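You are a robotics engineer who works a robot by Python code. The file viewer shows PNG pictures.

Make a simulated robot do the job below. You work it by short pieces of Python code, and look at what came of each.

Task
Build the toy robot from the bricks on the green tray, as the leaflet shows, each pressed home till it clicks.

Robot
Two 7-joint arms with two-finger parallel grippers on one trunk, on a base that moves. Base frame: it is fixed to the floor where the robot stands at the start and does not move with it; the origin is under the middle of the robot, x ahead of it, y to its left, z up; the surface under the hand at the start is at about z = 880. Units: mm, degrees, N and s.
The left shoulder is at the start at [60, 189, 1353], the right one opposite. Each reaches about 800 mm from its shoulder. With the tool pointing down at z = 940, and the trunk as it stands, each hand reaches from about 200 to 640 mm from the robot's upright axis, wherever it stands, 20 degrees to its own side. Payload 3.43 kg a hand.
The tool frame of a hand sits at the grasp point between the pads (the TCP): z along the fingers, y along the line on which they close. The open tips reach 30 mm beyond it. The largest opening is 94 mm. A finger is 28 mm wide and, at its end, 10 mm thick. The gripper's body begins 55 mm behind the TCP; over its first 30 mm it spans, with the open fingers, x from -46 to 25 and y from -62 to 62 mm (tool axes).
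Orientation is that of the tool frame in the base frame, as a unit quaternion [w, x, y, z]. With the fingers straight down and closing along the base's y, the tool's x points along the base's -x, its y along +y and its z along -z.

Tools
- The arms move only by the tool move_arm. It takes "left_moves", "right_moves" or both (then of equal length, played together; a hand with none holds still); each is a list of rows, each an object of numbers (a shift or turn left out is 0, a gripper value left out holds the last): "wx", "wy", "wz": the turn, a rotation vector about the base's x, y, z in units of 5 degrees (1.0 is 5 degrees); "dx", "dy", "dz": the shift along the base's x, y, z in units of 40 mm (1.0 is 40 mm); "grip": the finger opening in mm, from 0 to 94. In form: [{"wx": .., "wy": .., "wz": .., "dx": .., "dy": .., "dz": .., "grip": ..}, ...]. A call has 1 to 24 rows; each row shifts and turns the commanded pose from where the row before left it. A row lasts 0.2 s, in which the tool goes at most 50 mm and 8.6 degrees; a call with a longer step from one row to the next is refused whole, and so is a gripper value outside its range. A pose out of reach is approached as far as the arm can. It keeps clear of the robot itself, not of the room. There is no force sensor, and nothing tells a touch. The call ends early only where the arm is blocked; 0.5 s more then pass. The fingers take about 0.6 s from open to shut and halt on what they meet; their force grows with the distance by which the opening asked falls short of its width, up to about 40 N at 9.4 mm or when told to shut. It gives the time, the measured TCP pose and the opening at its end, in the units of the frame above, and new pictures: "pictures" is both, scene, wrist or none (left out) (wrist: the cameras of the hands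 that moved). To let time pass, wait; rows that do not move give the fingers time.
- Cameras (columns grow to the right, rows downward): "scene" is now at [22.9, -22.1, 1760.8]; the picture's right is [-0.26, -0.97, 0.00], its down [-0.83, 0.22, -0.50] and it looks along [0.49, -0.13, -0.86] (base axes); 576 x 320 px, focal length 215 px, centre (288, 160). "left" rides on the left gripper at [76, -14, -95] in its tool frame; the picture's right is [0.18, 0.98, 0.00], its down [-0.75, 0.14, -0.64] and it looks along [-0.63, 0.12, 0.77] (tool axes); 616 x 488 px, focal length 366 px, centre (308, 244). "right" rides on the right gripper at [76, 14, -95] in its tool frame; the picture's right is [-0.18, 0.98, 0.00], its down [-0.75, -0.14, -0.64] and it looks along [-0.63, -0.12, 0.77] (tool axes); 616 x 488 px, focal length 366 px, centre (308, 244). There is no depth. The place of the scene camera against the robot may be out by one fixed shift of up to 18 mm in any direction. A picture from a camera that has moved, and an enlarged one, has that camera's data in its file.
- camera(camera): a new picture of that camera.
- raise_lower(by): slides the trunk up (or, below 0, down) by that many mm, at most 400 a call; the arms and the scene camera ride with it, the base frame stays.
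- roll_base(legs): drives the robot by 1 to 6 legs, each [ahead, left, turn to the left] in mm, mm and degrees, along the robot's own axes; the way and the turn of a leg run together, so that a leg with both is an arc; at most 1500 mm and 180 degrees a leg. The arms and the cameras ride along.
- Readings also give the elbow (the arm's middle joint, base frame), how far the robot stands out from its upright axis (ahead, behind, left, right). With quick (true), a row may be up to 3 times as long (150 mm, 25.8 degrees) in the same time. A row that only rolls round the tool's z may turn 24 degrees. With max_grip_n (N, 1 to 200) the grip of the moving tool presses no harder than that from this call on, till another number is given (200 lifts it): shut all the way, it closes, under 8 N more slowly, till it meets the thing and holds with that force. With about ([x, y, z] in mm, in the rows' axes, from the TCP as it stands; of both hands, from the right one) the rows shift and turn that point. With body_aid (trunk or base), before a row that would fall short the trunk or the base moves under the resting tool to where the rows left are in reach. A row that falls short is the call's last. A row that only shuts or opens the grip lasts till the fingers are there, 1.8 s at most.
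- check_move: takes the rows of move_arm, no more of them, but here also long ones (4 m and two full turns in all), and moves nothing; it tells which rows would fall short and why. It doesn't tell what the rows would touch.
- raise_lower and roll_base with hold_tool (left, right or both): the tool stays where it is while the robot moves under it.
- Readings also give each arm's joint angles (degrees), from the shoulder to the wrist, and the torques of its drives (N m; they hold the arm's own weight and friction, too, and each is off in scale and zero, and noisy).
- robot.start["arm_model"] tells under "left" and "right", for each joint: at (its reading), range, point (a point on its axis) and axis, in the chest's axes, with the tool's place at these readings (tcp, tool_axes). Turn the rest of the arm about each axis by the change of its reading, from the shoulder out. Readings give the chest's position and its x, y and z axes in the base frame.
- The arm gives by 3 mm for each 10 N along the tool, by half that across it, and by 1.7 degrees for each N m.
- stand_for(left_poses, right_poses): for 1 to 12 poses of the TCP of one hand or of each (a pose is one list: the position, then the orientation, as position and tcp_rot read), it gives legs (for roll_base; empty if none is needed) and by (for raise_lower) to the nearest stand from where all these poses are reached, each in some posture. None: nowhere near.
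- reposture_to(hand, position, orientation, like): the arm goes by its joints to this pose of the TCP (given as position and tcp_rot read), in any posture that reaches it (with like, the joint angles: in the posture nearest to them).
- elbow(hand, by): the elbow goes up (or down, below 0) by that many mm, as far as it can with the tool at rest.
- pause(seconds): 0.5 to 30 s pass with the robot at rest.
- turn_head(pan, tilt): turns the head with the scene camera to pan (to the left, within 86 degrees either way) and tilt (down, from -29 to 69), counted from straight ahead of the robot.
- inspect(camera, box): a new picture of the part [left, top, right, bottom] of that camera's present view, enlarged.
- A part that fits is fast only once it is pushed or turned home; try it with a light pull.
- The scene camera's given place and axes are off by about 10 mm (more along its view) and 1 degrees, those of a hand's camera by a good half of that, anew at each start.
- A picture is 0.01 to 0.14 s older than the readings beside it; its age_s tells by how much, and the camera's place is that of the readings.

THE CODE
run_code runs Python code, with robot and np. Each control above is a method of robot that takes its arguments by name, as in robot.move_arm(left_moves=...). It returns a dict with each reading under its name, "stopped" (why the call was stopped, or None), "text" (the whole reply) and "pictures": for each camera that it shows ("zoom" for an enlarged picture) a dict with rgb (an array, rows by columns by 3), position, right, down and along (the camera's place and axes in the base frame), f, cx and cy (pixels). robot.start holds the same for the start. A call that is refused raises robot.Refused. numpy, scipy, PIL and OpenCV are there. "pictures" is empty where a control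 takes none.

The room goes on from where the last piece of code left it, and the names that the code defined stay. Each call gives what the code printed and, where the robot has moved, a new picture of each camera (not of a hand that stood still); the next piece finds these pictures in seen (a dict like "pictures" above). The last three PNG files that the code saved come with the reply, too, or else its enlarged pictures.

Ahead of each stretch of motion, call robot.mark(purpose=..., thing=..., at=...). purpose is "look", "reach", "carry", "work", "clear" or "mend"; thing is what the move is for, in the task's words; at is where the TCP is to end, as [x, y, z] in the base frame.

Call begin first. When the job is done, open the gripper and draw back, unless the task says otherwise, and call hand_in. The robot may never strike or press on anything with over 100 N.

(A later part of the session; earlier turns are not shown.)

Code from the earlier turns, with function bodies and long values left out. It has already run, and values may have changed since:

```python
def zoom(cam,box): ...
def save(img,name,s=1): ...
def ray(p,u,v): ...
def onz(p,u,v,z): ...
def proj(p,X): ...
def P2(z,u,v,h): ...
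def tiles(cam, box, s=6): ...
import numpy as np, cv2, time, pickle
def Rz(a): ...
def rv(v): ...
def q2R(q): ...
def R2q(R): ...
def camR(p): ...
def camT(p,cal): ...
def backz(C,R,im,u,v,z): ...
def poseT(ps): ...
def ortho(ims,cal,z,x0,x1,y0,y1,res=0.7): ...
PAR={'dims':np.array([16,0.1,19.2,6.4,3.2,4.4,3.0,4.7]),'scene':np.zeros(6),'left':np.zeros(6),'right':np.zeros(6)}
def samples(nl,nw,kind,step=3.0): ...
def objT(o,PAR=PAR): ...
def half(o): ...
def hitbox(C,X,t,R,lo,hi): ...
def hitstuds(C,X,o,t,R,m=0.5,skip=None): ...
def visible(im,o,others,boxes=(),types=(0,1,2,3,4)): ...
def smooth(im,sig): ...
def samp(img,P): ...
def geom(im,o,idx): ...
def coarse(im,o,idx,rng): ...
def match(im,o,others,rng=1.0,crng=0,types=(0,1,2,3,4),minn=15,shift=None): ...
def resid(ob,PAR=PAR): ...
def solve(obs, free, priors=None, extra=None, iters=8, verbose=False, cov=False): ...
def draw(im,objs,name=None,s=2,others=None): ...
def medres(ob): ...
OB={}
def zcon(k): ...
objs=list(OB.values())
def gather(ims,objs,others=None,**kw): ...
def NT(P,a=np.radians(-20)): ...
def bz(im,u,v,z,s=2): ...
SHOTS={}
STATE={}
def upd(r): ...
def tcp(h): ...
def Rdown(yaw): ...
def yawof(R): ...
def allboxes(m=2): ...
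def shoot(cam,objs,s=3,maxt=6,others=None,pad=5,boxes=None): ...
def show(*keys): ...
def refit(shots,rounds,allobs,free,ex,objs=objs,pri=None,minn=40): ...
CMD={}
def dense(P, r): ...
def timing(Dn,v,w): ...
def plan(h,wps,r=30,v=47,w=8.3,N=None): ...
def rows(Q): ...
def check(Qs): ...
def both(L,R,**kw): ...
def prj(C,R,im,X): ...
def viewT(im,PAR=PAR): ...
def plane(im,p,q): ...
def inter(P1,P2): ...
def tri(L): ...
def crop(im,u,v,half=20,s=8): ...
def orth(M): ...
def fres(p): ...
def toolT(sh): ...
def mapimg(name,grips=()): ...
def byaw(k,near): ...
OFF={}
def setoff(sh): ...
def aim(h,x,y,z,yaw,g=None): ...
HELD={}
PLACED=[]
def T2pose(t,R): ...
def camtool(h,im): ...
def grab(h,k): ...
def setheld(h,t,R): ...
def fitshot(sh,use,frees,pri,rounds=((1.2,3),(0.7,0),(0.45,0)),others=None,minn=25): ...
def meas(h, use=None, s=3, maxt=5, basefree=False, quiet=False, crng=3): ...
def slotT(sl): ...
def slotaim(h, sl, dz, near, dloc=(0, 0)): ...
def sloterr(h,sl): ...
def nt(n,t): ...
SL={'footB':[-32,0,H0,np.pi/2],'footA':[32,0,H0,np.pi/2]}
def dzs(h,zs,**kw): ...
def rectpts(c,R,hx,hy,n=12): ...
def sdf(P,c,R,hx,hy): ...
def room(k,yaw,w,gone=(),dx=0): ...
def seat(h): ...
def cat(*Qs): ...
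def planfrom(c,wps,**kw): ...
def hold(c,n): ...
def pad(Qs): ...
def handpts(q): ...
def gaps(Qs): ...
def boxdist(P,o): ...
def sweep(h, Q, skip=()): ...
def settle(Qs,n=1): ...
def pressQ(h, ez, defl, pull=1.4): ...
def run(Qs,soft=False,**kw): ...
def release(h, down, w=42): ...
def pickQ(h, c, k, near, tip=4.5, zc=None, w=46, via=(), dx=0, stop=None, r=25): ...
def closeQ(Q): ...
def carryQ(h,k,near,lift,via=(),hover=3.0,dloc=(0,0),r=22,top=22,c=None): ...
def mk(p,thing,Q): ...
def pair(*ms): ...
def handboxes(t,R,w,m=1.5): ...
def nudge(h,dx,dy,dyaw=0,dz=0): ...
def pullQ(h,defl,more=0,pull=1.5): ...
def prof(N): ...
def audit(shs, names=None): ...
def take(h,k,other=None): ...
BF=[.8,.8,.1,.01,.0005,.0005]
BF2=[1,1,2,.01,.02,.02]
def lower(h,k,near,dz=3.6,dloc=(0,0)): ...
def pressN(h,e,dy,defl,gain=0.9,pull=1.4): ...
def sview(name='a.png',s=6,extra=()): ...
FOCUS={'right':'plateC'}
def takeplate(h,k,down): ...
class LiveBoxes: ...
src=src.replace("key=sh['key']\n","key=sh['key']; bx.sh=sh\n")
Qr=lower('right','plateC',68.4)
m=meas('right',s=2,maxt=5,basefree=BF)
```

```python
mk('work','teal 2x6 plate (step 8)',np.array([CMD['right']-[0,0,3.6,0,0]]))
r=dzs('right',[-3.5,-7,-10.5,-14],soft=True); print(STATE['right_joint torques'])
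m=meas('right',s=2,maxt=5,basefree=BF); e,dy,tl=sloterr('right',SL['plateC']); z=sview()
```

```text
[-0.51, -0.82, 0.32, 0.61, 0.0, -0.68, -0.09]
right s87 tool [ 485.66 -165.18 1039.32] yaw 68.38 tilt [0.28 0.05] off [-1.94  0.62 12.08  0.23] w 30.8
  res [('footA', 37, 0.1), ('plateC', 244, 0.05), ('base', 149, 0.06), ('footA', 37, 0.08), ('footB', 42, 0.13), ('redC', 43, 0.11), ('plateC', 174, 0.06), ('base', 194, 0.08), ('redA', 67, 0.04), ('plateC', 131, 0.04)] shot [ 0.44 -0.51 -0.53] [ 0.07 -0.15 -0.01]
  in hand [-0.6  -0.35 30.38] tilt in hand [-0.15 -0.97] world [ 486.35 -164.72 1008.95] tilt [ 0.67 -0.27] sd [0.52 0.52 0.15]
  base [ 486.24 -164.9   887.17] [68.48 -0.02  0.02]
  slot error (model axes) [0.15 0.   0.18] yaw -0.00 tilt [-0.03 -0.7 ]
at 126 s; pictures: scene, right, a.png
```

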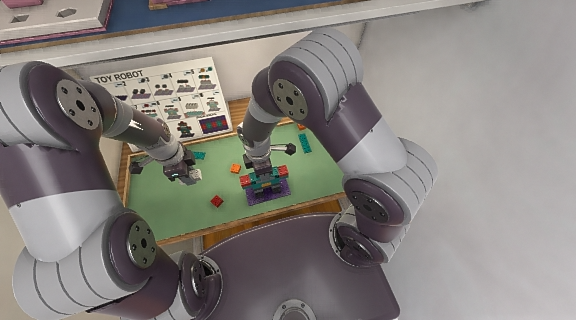

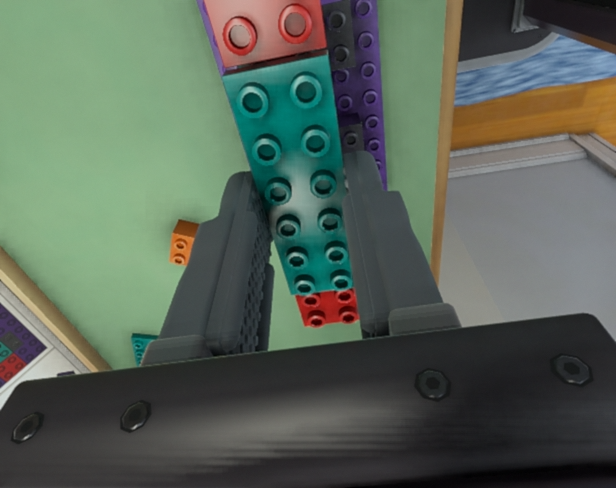

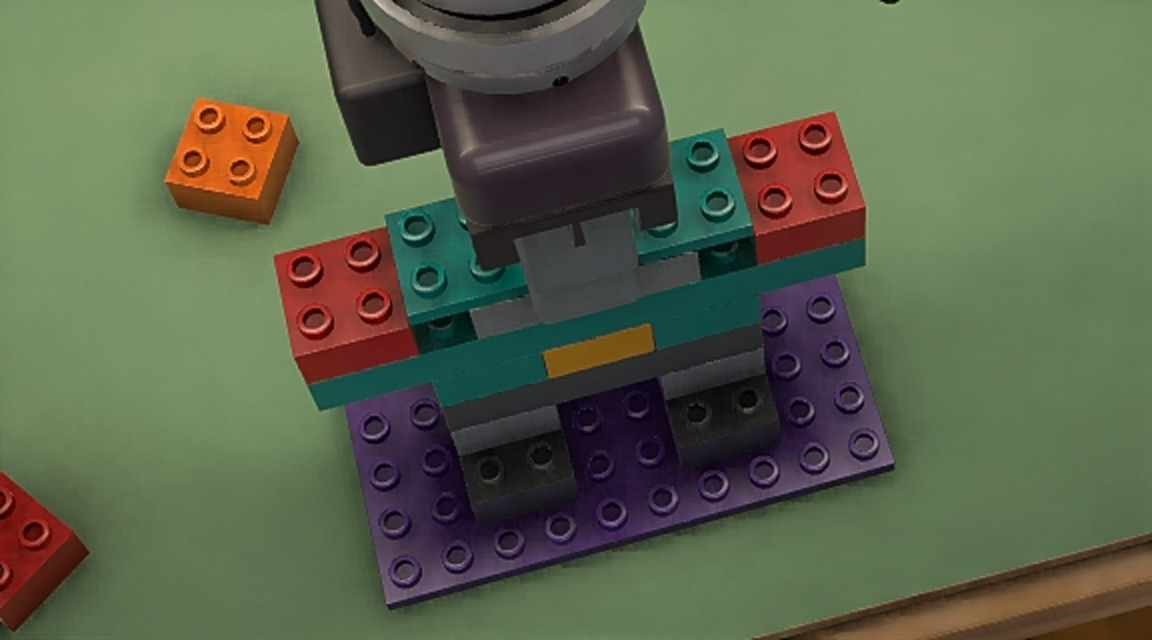

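```python
c=CMD['right'].copy(); Qr=np.array([c]+[c+[0,0,z,0,0] for z in (-2,3,8,11.2,12.5)])
mk('work','teal 2x6 plate (step 8)',Qr)
r=run({'right':Qr},soft=True)
m=meas('right',s=2,maxt=5,basefree=BF2); e,dy,tl=sloterr('right',SL['plateC']); z=sview()
```

```text
right s88 tool [ 485.88 -165.27 1040.71] yaw 68.45 tilt [-0.17 -0.07] off [-1.72  0.53  0.97  0.29] w 30.8
  res [('footA', 37, 0.11), ('plateC', 244, 0.04), ('base', 152, 0.06), ('footA', 37, 0.09), ('footB', 42, 0.11), ('redC', 43, 0.1), ('plateC', 174, 0.05), ('base', 194, 0.08), ('redA', 67, 0.04), ('plateC', 131, 0.03)] shot [ 0.38  0.24 -0.19] [ 0.01 -0.02 -0.  ]
  in hand [-0.64 -0.33 30.44] tilt in hand [-0.09 -1.03] world [ 486.33 -164.83 1010.27] tilt [ 1.17 -0.23] sd [0.57 0.57 0.66]
  base [ 485.44 -165.39  888.65] [68.53 -0.19  0.4 ]
  slot error (model axes) [0.18 0.01 0.03] yaw -0.01 tilt [-0.11 -0.87]
at 127 s; pictures: scene, a.png
```

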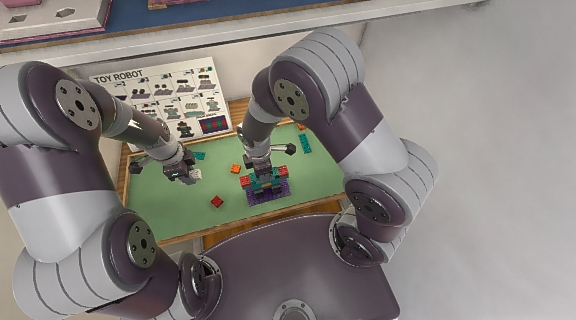

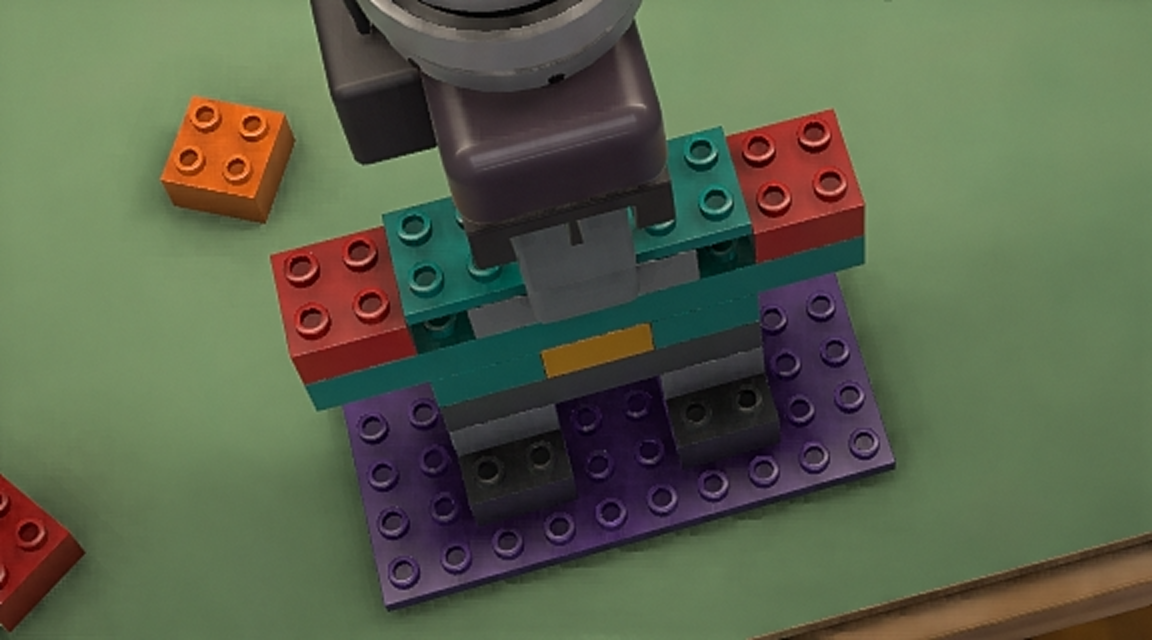

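```python
OFF['left']=np.array([0.5,-1.7,-1.1,-0.1]); OFF['right']=np.array([-0.5,-0.6,0.7,0.1])
Q0=release('right',1.4,42); PAR['base'][:2]=[486.3,-165.2]
Qr=cat(Q0,pickQ('right',Q0[-1],'plateB',-23,zc=1064,w=42,via=[[*nt(560,-90),1050,35]],r=20,stop=4))
Ql=cat(hold(CMD['left'],8),carryQ('left','white',-111.5,None,via=[[*nt(530,140),1078]],top=20,r=40))
Q=settle({'left':Ql,'right':Qr},0)
print(check(Q),gaps(Q)); sweep('left',Q['left']); sweep('right',Q['right'],skip=['plateB'])
```

```text
every row is in reach [121, 121, 121, 124, 150, 173, 196, 218, 231, 219, 188, 163, 143, 129, 128, 130, 130, 130]
left redB:111 redB:111 redB:111 redB:111 redB:111 redB:111 redB:111 redB:111 redA:96 redA:58 redA:30 plateC:24 plateC:24 plateC:23 plateC:9 plateC:3 plateC:3
right neck:-1 neck:-1 plateC:3 plateC:10 plateC:8 plateC:8 redC:9 redC:19 redC:38 redC:52 redC:68 redC:74 redC:85 orangeB:71 orangeB:58 orangeB:58 orangeB:58
at 127 s; pictures: scene
```

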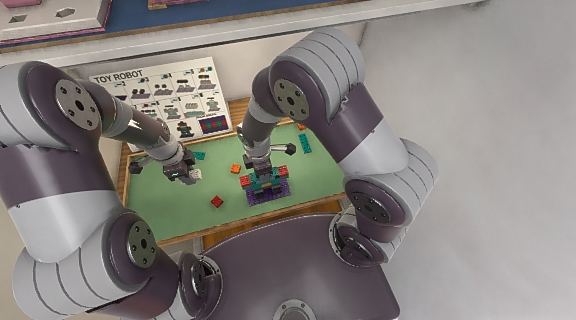

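```python
mk('carry','white 2x4 brick (step 9)',Ql)
r=run(Q); show()
FOCUS={'right':'plateB'}; m2=meas('right',s=2,maxt=2,use=['plateB']); t,R=toolT(m2); pb=(PAR['plateB'][:3]-t)@R; print(pb)
m=meas('left',s=2,maxt=5,basefree=BF); sloterr('left',SL['white']); audit([m],['plateC','redA','redC','base'])
save(np.hstack([draw(m['full'],objs,s=1),m2['full']['rgb']]),'b.png'); z=sview()
```

```text
left [ 484.5 -164.4 1057. ] yaw -111.44 tilt [0. 0.] w 30.3 j [-37.6, 15.7, 25.3, 108.8, -0.1, 30.0, -52.1] elbow [397.6, -21.8, 1478.1]
right [ 557.1 -408.7  921.5] yaw -23.43 tilt [0.05 0.22] w 41.6 j [4.1, 45.2, 27.9, 80.2, 0.3, 26.7, -2.6] elbow [417.9, -342.0, 1352.8]
t 131.7 base [184.0, -25.0, -21.6] chest [187.6, -26.6, 1229.5]
right s89 tool [ 556.58 -409.58  921.37] yaw -23.37 tilt [-0.05  0.19] off [-0.84  0.28  0.91 -0.04] w 41.6
  res [('plateB', 274, 0.06)] shot [ 0.17 -0.53 -0.24] [-0.   -0.01  0.  ]
[-0.73012818 -0.76146273 34.21224654]
left s90 tool [ 485.74 -165.41 1055.92] yaw -111.47 tilt [ 0.06 -0.08] off [ 0.34 -1.   -1.34 -0.08] w 30.3
  res [('white', 167, 0.04), ('footB', 44, 0.09), ('plateC', 41, 0.08), ('base', 142, 0.06), ('footA', 36, 0.13), ('redA', 37, 0.14), ('white', 126, 0.04), ('footB', 45, 0.11), ('plateC', 58, 0.07), ('base', 169, 0.07), ('hip', 27, 0.06)] shot [-0.19  0.85 -0.67] [-0.1  -0.07 -0.  ]
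  in hand [ 1.04  0.03 33.62] tilt in hand [-0.07  0.1 ] world [ 486.18 -164.5  1022.3 ] tilt [ 0.01 -0.03] sd [0.53 0.53 0.2 ]
  base [ 486.55 -166.37  887.17] [68.57  0.03  0.01]
  slot error (model axes) [1.65 1.08 7.12] yaw -0.06 tilt [-0.01  0.01]
  plateC   [0.2  0.54 1.8 ] yaw -0.17 tilt [ 0.67 -1.35] sd z 0.48 n 99 res 0.05
  redA     [ 0.07 -0.1  -0.2 ] yaw 0.20 tilt [-0.31 -0.04] sd z 0.50 n 37 res 0.05
  base     [ 0.08 -0.01  0.03] yaw 0.01 tilt [-0.29 -0.27] sd z 0.54 n 311 res 0.07
at 132 s; pictures: scene, right, left, b.png, a.png
```

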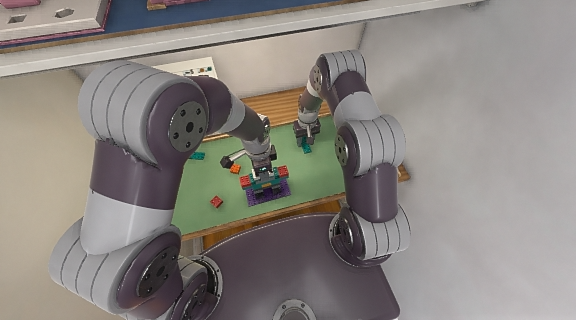

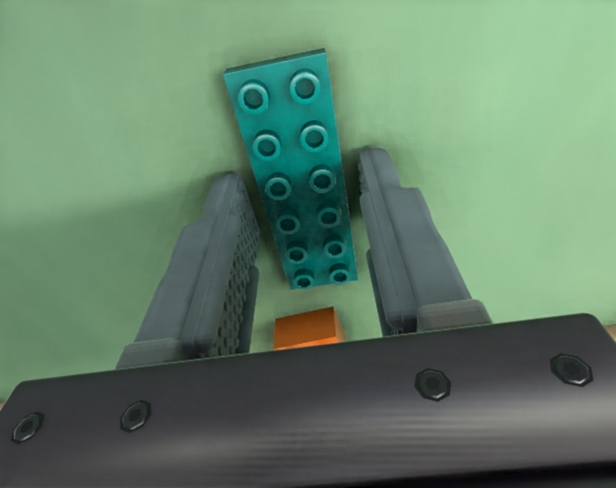

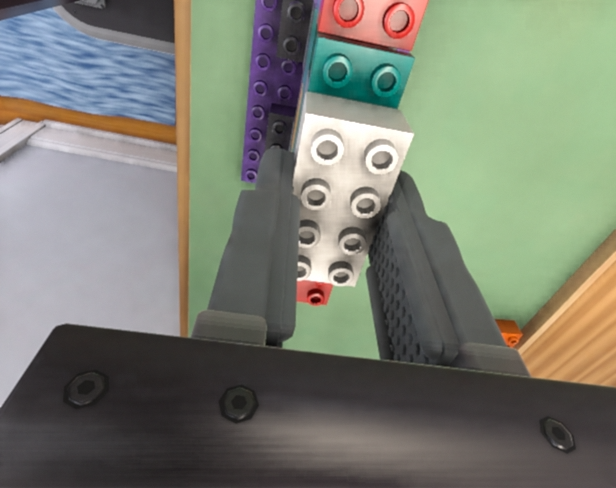

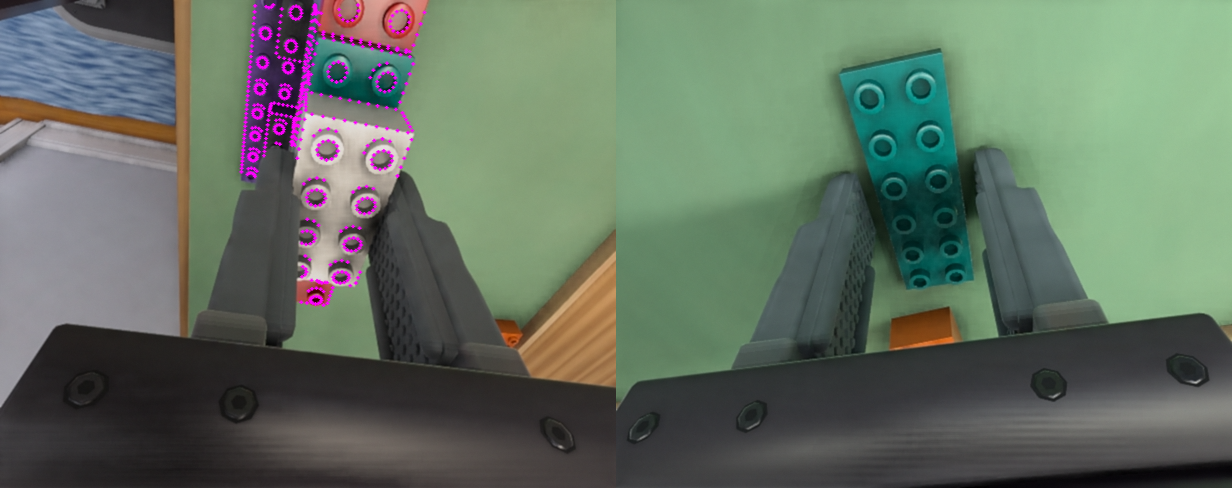

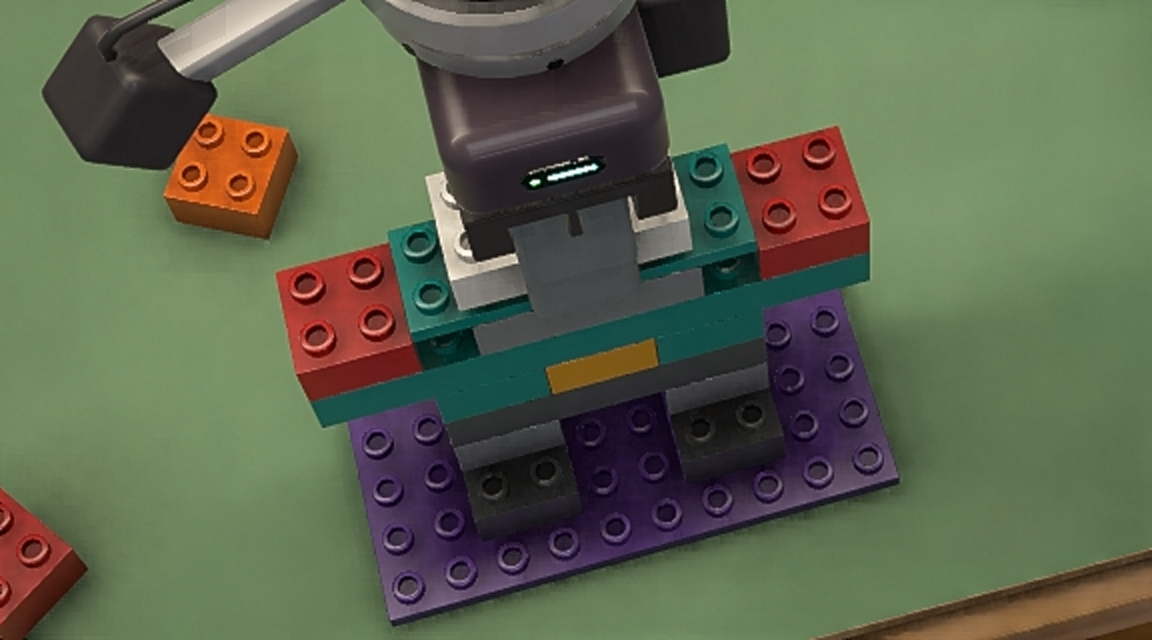

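```python
def sceneshot(ref,s=9):
    for g in HELD:
        if ('held' in LAST.get(g,{})): PAR[HELD[g]['name']][:]=T2pose(*LAST[g]['held'])
    f=robot.camera(camera='scene')['pictures']['scene']; key='s%d'%len(SHOTS); PAR[key]=np.zeros(6)
    bx=allboxes(m=4)
    f.update(cam='scene',shot=key,boxes=bx)
    t=poseT(PAR['base'])[0]+[0,0,max([SL[k][2] for k in PLACED])/2+15]; uv=prj(*camT(f,PAR['scene']),f,t)
    w,h=576/6,320/6; z=zoom('scene',[float(uv[0]-w/2),float(uv[1]-h/2),float(uv[0]+w/2),float(uv[1]+h/2)]); z.update(cam='scene',shot=key,boxes=bx)
    sh=dict(key=key,cam='scene',full=f,ims=[z],obs=[]); SHOTS[key]=sh
    use=[OB[k] for k in ref]
    PAR[key][:]=SCE
    ob=match(z,OB['base'],objs,rng=1.0,crng=7,minn=30)
    solve([ob],{key:range(6)},{key:(SCE.copy(),[3]*3+[.002]*3)},iters=8)
    fitshot(sh,use,{key:range(6)},{key:(PAR[key].copy(),[2]*3+[.003]*3)},rounds=((1.2,0),(0.8,0),(0.6,0)))
    SCE[:]=PAR[key]
    print('scene',[(ob['o']['name'],round(medres(ob),2)) for ob in sh['obs']],PAR[key].round(3))
    return sh
SCE=np.zeros(6); LAST={'left':m}
ss=sceneshot(['base','footA','footB','hip','beam','redA','redC','yellow'])
audit([m,ss],['base','beam','redA','redC','neck','plateC']); draw(ss['ims'][0],objs,'a.png',2)
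```

```text
scene [('base', 0.1), ('footA', 0.18), ('footB', 0.17), ('hip', 0.09), ('beam', 0.1), ('redA', 0.09), ('redC', 0.05), ('yellow', 0.13)] [-3.306  3.457 -1.518 -0.    -0.003  0.   ]
  base     [-0.    0.01 -0.19] yaw 0.04 tilt [-0.11 -0.14] sd z 0.20 n 891 res 0.08
  beam     [-0.04 -0.06  0.07] yaw -0.04 tilt [ 0.12 -0.13] sd z 0.88 n 89 res 0.07
  redA     [ 0.02 -0.19 -0.35] yaw 0.19 tilt [-0.18  0.15] sd z 0.18 n 167 res 0.06
  redC     [-0.01  0.04  0.11] yaw -0.10 tilt [0.13 0.2 ] sd z 1.52 n 71 res 0.06
  plateC   [0.04 0.11 0.49] yaw -0.00 tilt [ 0.23 -0.43] sd z 0.29 n 158 res 0.07
at 132 s; pictures: a.png
```

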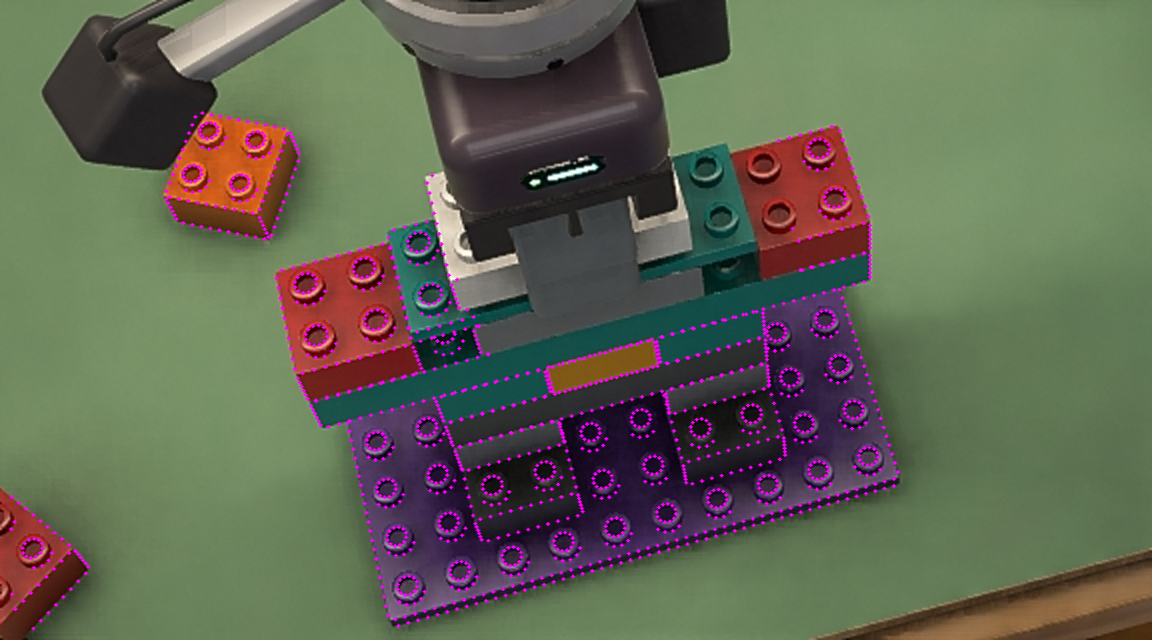

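```python
def plateQ(h,pb,tip=0.7):
    c=CMD[h].copy(); R=Rdown(c[3]); d=R@np.array([pb[0]*0.8,pb[1]*0.8,pb[2]-30-tip]); c1=c+[*d,0,0]
    return np.array([c,c+[*(d*.7),0,0],c1,c1,[*c1[:4],0]])
Ql=lower('left','white',-111.5); Qr=plateQ('right',pb)
mk('work','white 2x4 brick (step 9)',Ql)
r=run({'left':Ql,'right':Qr}); grab('right','plateB'); FOCUS={}
m2=meas('right',s=2,maxt=2)
m=meas('left',s=2,maxt=5,basefree=BF); e,dy,tl=sloterr('left',SL['white']); z=sview()
```

```text
right s92 tool [ 558.37 -410.4   919.52] yaw -23.35 tilt [0.04 0.37] off [ 0.66  0.24  2.58 -0.02] w 30.8
  res [('plateB', 237, 0.05)] shot [ 0.    0.01 -0.05] [-0.  0.  0.]
  in hand [-0.34 -0.33 30.06] tilt in hand [ 0.41 -1.25] world [ 558.57 -410.65  889.47] tilt [-0.91 -1.36] sd [0.7 0.7 0.7]
left s93 tool [ 485.8  -167.86 1052.75] yaw -111.48 tilt [ 0.08 -0.01] off [-0.04 -1.48 -0.99 -0.14] w 30.3
  res [('white', 167, 0.05), ('footB', 45, 0.1), ('plateC', 45, 0.09), ('base', 141, 0.06), ('footA', 36, 0.14), ('redA', 35, 0.06), ('white', 126, 0.04), ('footB', 45, 0.06), ('plateC', 66, 0.08), ('base', 165, 0.07)] shot [ 0.16  0.38 -0.46] [-0.08 -0.15  0.  ]
  in hand [ 1.01  0.01 33.64] tilt in hand [-0.04  0.15] world [ 486.23 -166.93 1019.11] tilt [ 0.04 -0.08] sd [0.53 0.53 0.19]
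  base [ 486.3  -166.89  887.17] [68.55  0.02  0.03]
  slot error (model axes) [-0.05  0.13  3.94] yaw -0.05 tilt [-0.05 -0.04]
at 133 s; pictures: scene, right, left, a.png
```

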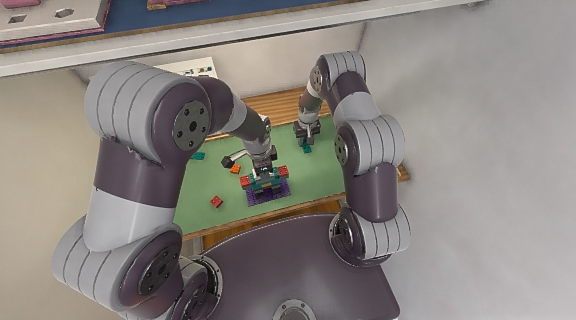

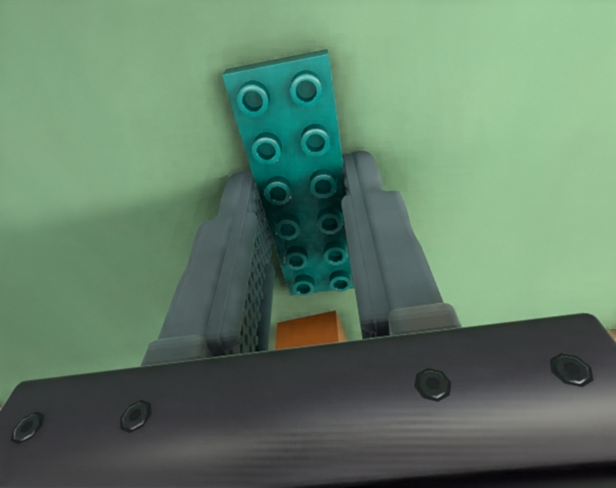

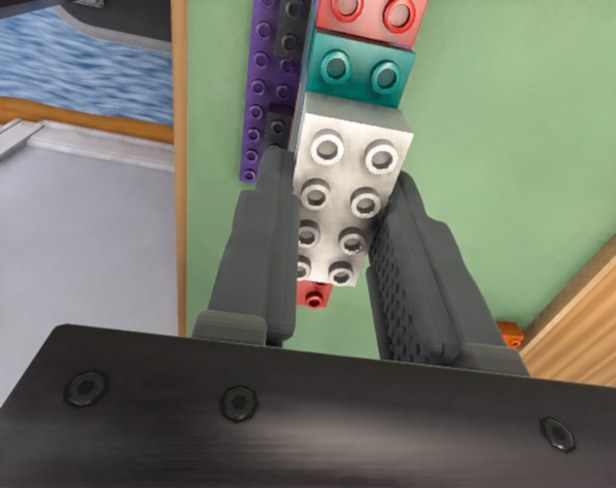

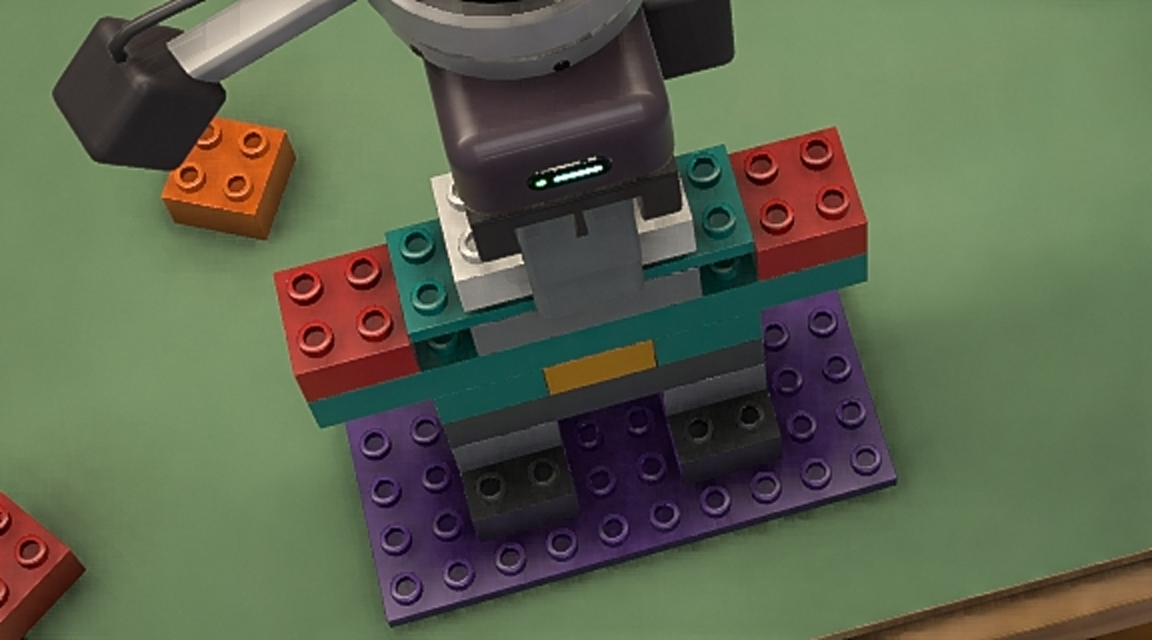

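```python
Ql=pressN('left',e,dy,10.2,pull=2.0)
OFF['right']=np.array([-1.0,-0.2,1.0,0.0])
c=CMD['right']; Qr=plan('right',[[c[0],c[1],962],[*nt(560,-195),1075,68.5]],r=22,v=43)
print(check({'right':Qr}),gaps({'left':Ql,'right':Qr})); sweep('right',Qr)
mk('work','white 2x4 brick (step 9)',Ql)
r=run({'left':Ql,'right':Qr},soft=True); show()
m=meas('left',s=2,maxt=5,basefree=BF2); e,dy,tl=sloterr('left',SL['white']); z=sview()
```

```text
every row is in reach [129, 129, 118, 108, 100, 95, 93, 93, 95, 98, 103, 110, 116, 118, 118]
right orangeB:22 orangeB:25 orangeB:45 orangeB:59 orangeB:73 orangeB:88 orangeB:104 redC:108 redC:108 redC:104 redC:100 redC:99 redC:100 redC:102
left [ 485.9 -168.1 1051.2] yaw -111.44 tilt [0. 0.] w 30.3 j [-37.6, 16.0, 25.7, 107.8, 0.0, 30.4, -52.1] elbow [398.2, -24.7, 1471.9]
right [ 445.6 -391.  1076.9] yaw 68.56 tilt [-0.45  0.25] w 30.8 j [9.6, 7.8, 28.2, 110.4, 0.1, 33.8, -100.0] elbow [295.0, -296.2, 1486.8]
t 136.2 base [184.0, -25.0, -21.6] chest [186.0, -27.6, 1224.2]
left s94 tool [ 485.86 -168.64 1050.99] yaw -111.42 tilt [-0.    0.01] off [ 0.02 -2.26 -0.81 -0.08] w 30.3
  res [('white', 168, 0.05), ('footB', 44, 0.09), ('plateC', 45, 0.09), ('base', 139, 0.06), ('footA', 37, 0.15), ('redA', 35, 0.14), ('white', 127, 0.04), ('footB', 44, 0.11), ('plateC', 64, 0.07), ('base', 164, 0.06)] shot [ 0.15  0.11 -0.3 ] [ 0.01 -0.01  0.  ]
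  in hand [ 0.97  0.15 33.71] tilt in hand [-0.01 -0.17] world [ 486.35 -167.79 1017.28] tilt [-0.16  0.05] sd [0.57 0.57 0.66]
  base [ 485.96 -167.14  889.69] [68.63  0.18  0.14]
  slot error (model axes) [-0.21 -0.17 -0.4 ] yaw -0.04 tilt [0.11 0.36]
at 136 s; pictures: scene, right, a.png
```

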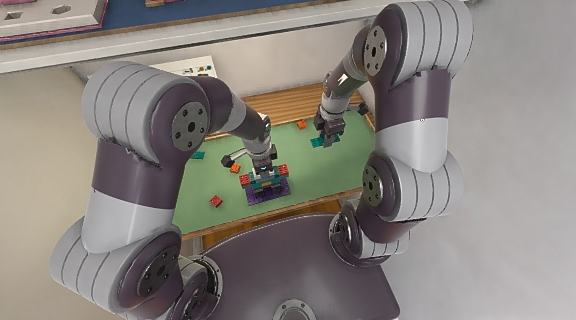

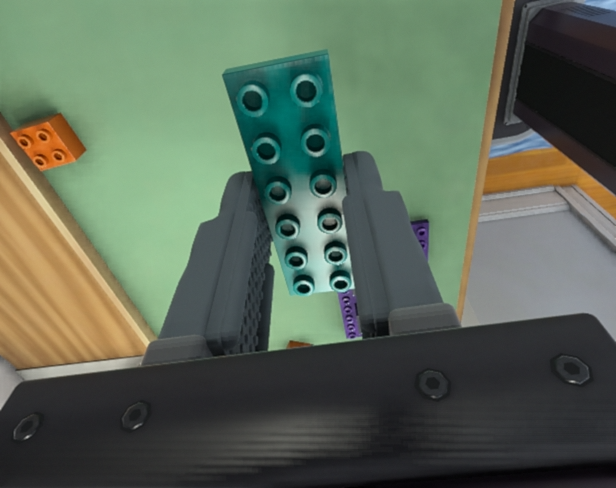

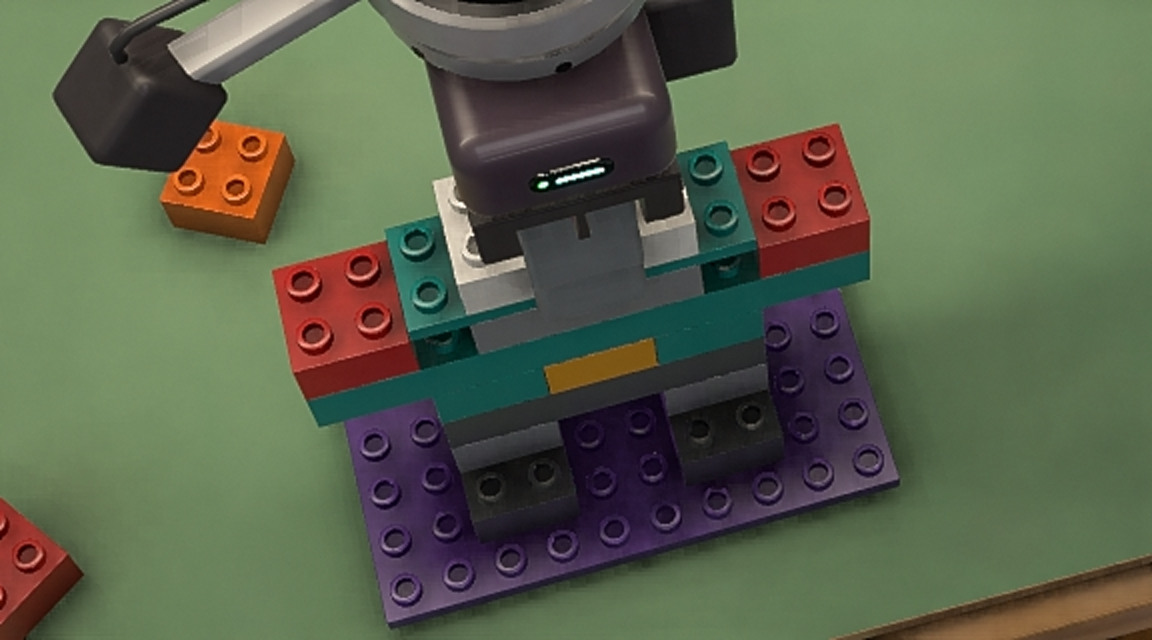

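```python
OFF['left']=np.array([0.6,-1.9,-1.1,-0.05]); OFF['right']=np.array([-1.2,-0.2,1.2,0.1])
Q0=release('left',2.3,42); PAR['base'][:2]=[486.3,-166.8]
Ql=cat(Q0,pickQ('left',Q0[-1],'tealB',-111,zc=1086,w=42,via=[[*nt(575,190),1065,-111]],r=24))
Qr=cat(hold(CMD['right'],5),carryQ('right','plateB',68.5,None,via=[[*nt(530,-80),1097]],top=20,r=40))
Q=settle({'left':Ql,'right':Qr},0)
print(check(Q),gaps(Q)); sweep('left',Q['left'],skip=['tealB']); sweep('right',Q['right'])
assert min(gaps(Q))>60
mk('carry','teal 2x6 plate (step 10)',Qr)
r=run(Q); show()
FOCUS={'left':'tealB'}; m2=meas('left',s=2,maxt=3,use=[k for k in OB if k not in PLACED+['base']]); t,R=toolT(m2); print((PAR['tealB'][:3]-t)@R)
m=meas('right',s=2,maxt=5,basefree=BF); sloterr('right',SL['plateB'])
save(np.hstack([draw(m['full'],objs,s=1),m2['full']['rgb']]),'b.png'); z=sview()
```

```text
every row is in reach [118, 119, 119, 118, 152, 192, 214, 217, 215, 211, 210, 220, 251, 275, 275, 275]
left white:-1 white:-1 white:4 white:5 white:10 redA:30 redA:44 redA:80 redB:109 plateA:90 plateA:70 plateA:49 plateA:31 plateA:23 plateA:23
right redC:102 redC:102 redC:102 redC:102 redC:102 redC:85 redC:58 redC:51 white:29 white:26 white:23 white:9 white:3 white:3 white:3
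left [796.1  82.6 922.2] yaw -110.94 tilt [ 0.19 -0.28] w 41.6 j [16.4, 55.6, 18.7, 68.3, 0.5, 37.2, -106.0] elbow [605.8, 102.4, 1323.6]
right [ 486.3 -166.7 1072.6] yaw 68.49 tilt [-0.45  0.25] w 30.8 j [-31.8, 7.9, 28.9, 110.8, 0.5, 32.6, -58.8] elbow [313.4, -199.9, 1488.2]
t 140.6 base [184.0, -25.0, -21.6] chest [187.0, -24.8, 1223.3]
left s95 tool [796.02  81.56 921.93] yaw -110.93 tilt [-0.01 -0.31] off [ 0.9  -2.36 -0.83  0.07] w 41.6
  res [('tealB', 118, 0.05), ('tealB', 72, 0.03), ('plateA', 101, 0.04)] shot [ 1.38 -0.25 -2.48] [ 0.   -0.    0.03]
[ 0.49826644 -0.50411963 34.76858074]
right s96 tool [ 485.03 -167.36 1071.48] yaw 68.46 tilt [-0.3   0.27] off [-2.04 -0.56  0.86 -0.26] w 30.8
  res [('footA', 56, 0.08), ('orangeA', 29, 0.06), ('plateB', 237, 0.05), ('base', 133, 0.06), ('footA', 57, 0.11), ('orangeA', 29, 0.05), ('footB', 37, 0.14), ('redC', 40, 0.07), ('plateB', 172, 0.06), ('base', 185, 0.09)] shot [-0.33 -1.32 -0.22] [-0.01 -0.08 -0.02]
  in hand [-0.29 -0.32 30.  ] tilt in hand [ 0.32 -1.43] world [ 485.28 -167.07 1041.48] tilt [ 1.51 -1.09] sd [0.2  0.19 0.2 ]
  base [ 485.9  -166.58  887.15] [68.61 -0.01  0.02]
  slot error (model axes) [-0.73  0.43  7.13] yaw -0.33 tilt [-0.48 -1.79]
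at 141 s; pictures: scene, right, left, b.png, a.png
```

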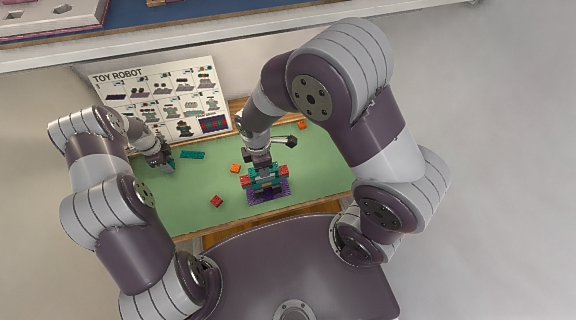

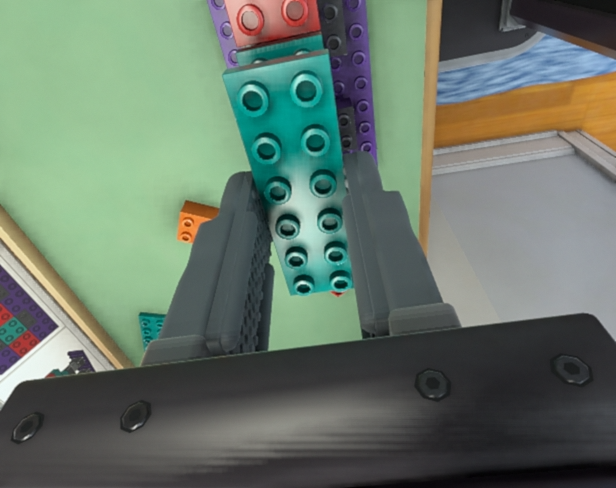

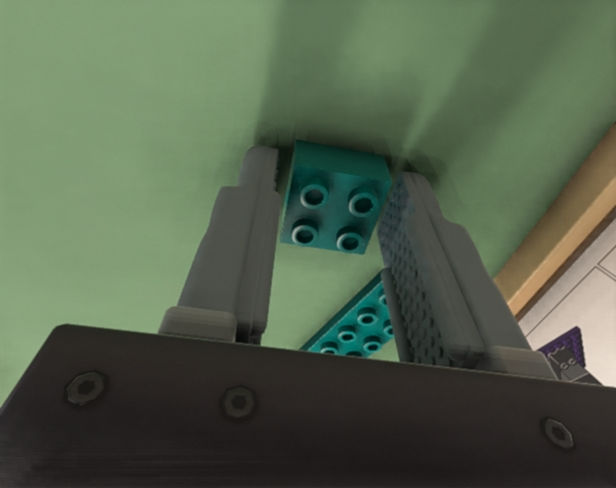

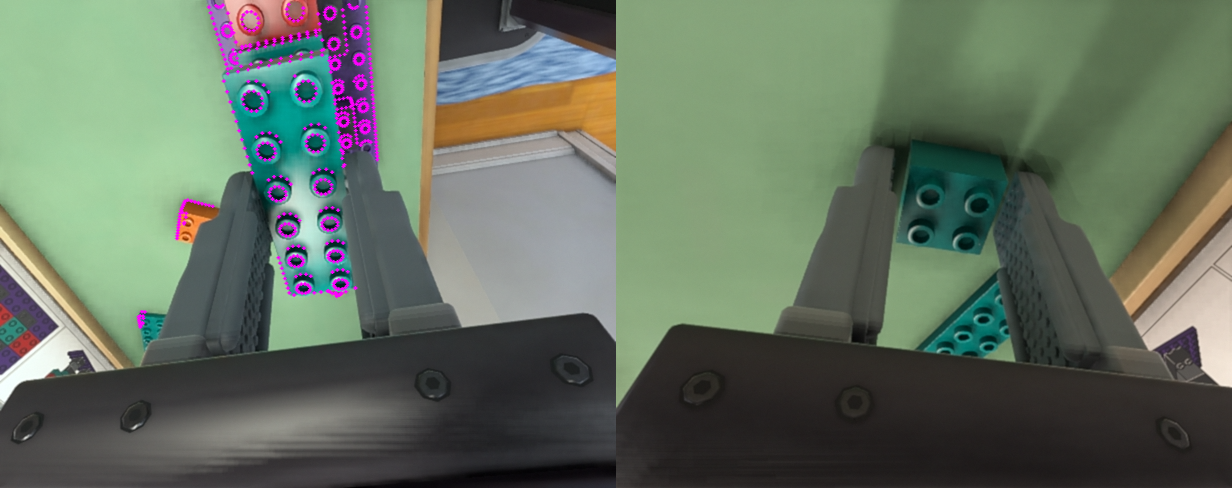

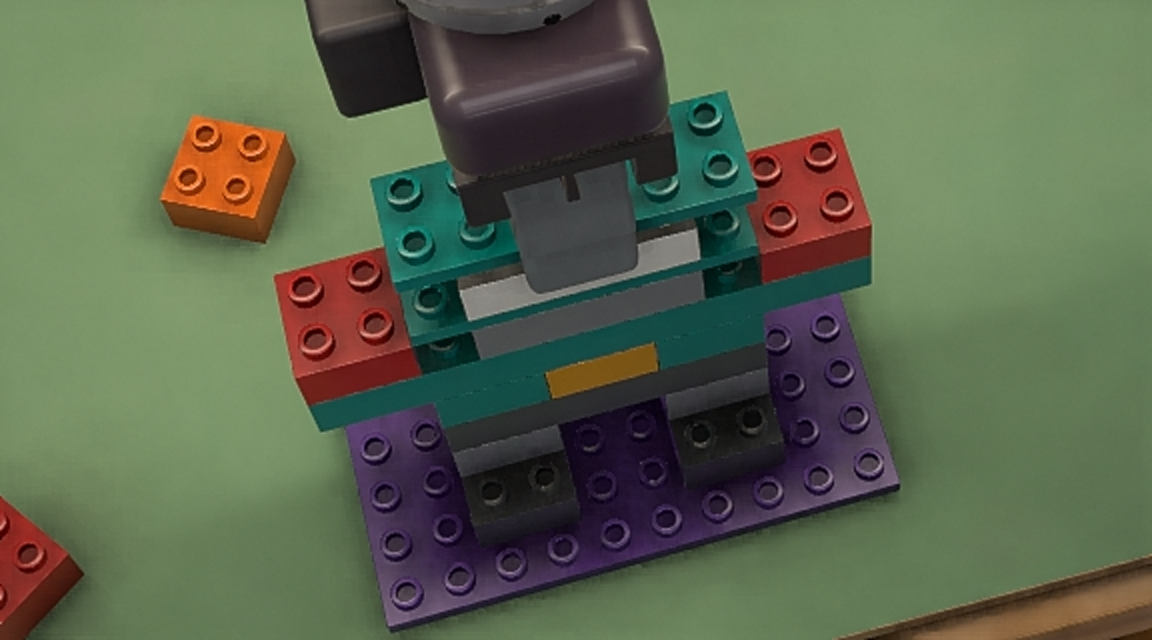

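```python
Qr=lower('right','plateB',68.5); c=CMD['left']; Ql=np.array([c,[*c[:4],0]])
mk('work','teal 2x6 plate (step 10)',Qr)
r=run({'left':Ql,'right':Qr}); grab('left','tealB'); FOCUS={}
m2=meas('left',s=2,maxt=2)
m=meas('right',s=2,maxt=5,basefree=BF); e,dy,tl=sloterr('right',SL['plateB']); z=sview()
```

```text
left s97 tool [795.68  81.54 921.81] yaw -110.96 tilt [ 0.08 -0.1 ] off [ 0.55 -2.38 -0.95  0.04] w 30.7
  res [('tealB', 91, 0.06), ('tealB', 44, 0.05), ('plateA', 70, 0.04)] shot [ 1.13 -0.42 -0.61] [ 0.01 -0.01  0.04]
  in hand [ 0.26 -0.13 34.21] tilt in hand [-0.11  0.47] world [795.7   81.77 887.6 ] tilt [ 0.32 -0.17] sd [0.15 0.44 0.38]
right s98 tool [ 485.36 -166.56 1068.72] yaw 68.91 tilt [ 0.05 -0.12] off [-2.22 -0.42  1.63 -0.15] w 30.8
  res [('footA', 53, 0.08), ('orangeA', 30, 0.05), ('plateB', 237, 0.05), ('base', 133, 0.07), ('footA', 53, 0.08), ('orangeA', 30, 0.04), ('footB', 37, 0.15), ('redC', 38, 0.08), ('plateB', 172, 0.05), ('base', 187, 0.08)] shot [-0.67 -1.58 -0.36] [ 0.1  -0.05 -0.03]
  in hand [-0.3  -0.32 30.01] tilt in hand [ 0.33 -1.45] world [ 485.79 -166.46 1038.71] tilt [ 1.18 -0.71] sd [0.2  0.19 0.2 ]
  base [ 485.84 -166.58  887.15] [68.61 -0.03  0.02]
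  slot error (model axes) [-0.01  0.1   4.36] yaw 0.11 tilt [-0.27 -1.35]
at 142 s; pictures: scene, right, left, a.png
```

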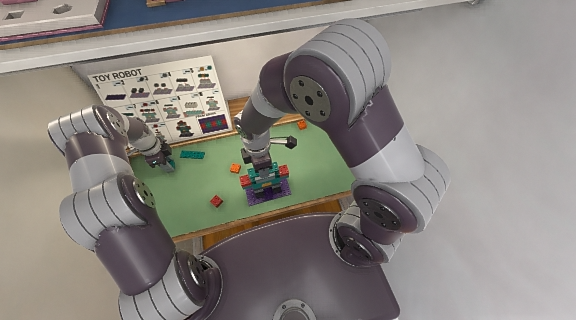

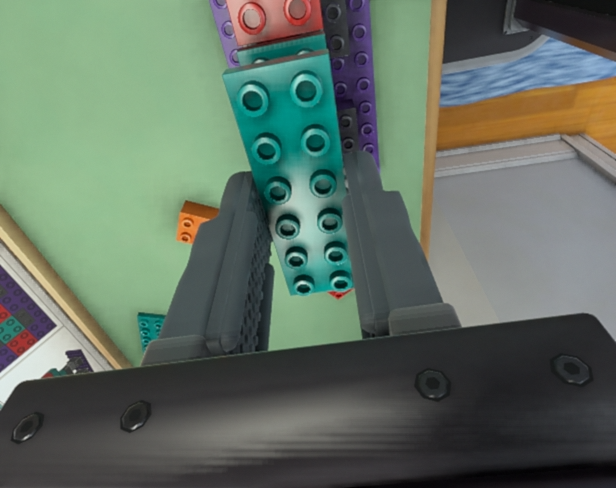

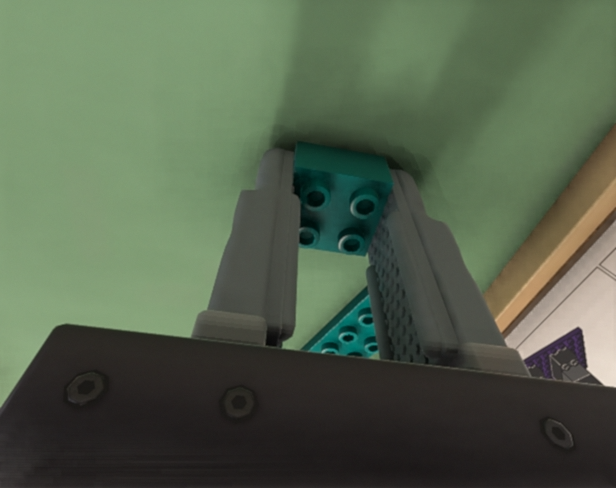

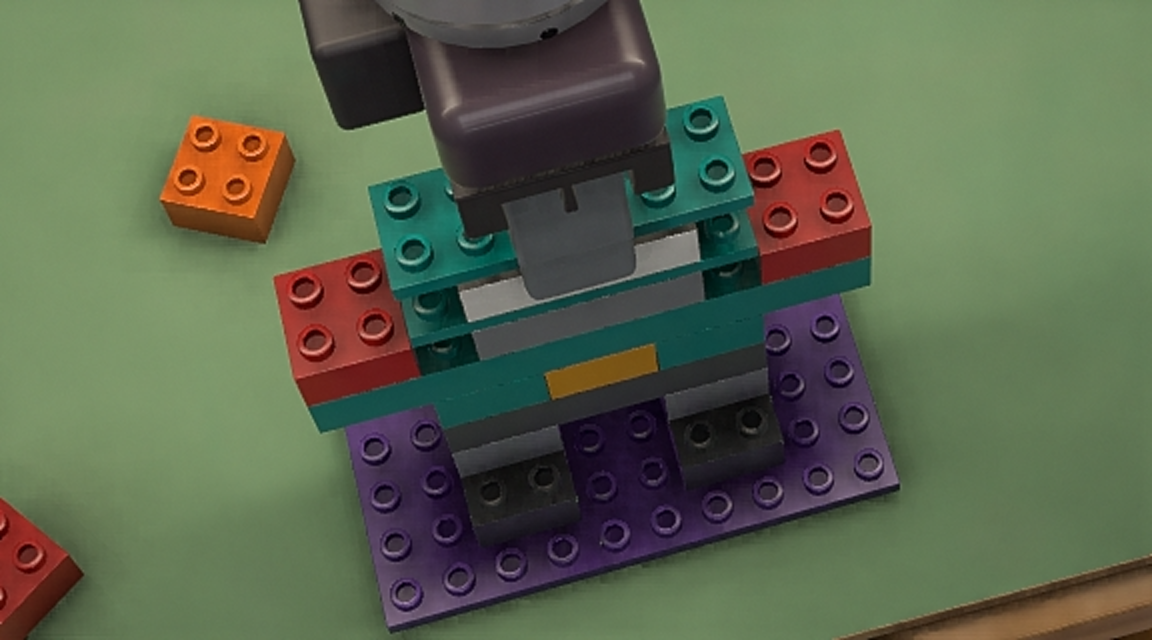

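```python
mk('work','teal 2x6 plate (step 10)',np.array([CMD['right']-[0,0,4.3,0,0]]))
r=dzs('right',[-4,-8,-12,-15.2],soft=True); print(STATE['right_joint torques'])
m=meas('right',s=2,maxt=5,basefree=BF); e,dy,tl=sloterr('right',SL['plateB']); z=sview()
```

```text
[0.01, -0.17, 0.64, 0.71, -0.12, -0.73, -0.1]
right s99 tool [ 485.61 -166.58 1064.98] yaw 68.78 tilt [ 0.35 -0.06] off [-1.97 -0.44 13.09 -0.28] w 30.8
  res [('footA', 54, 0.09), ('orangeA', 28, 0.07), ('plateB', 237, 0.04), ('base', 134, 0.07), ('footA', 54, 0.13), ('orangeA', 28, 0.06), ('footB', 38, 0.15), ('redC', 39, 0.08), ('plateB', 172, 0.05), ('base', 183, 0.07), ('redB', 29, 0.08), ('orangeA', 28, 0.05), ('plateB', 135, 0.04)] shot [-0.35 -1.91 -0.49] [ 0.1  -0.09 -0.08]
  in hand [-0.27 -0.31 29.97] tilt in hand [ 0.32 -1.46] world [ 486.18 -166.47 1035.01] tilt [ 0.9  -0.77] sd [0.16 0.14 0.16]
  base [ 486.02 -166.51  887.16] [68.62 -0.03  0.03]
  slot error (model axes) [ 0.   -0.1   0.65] yaw -0.03 tilt [-0.42 -1.1 ]
at 143 s; pictures: scene, right, a.png
```

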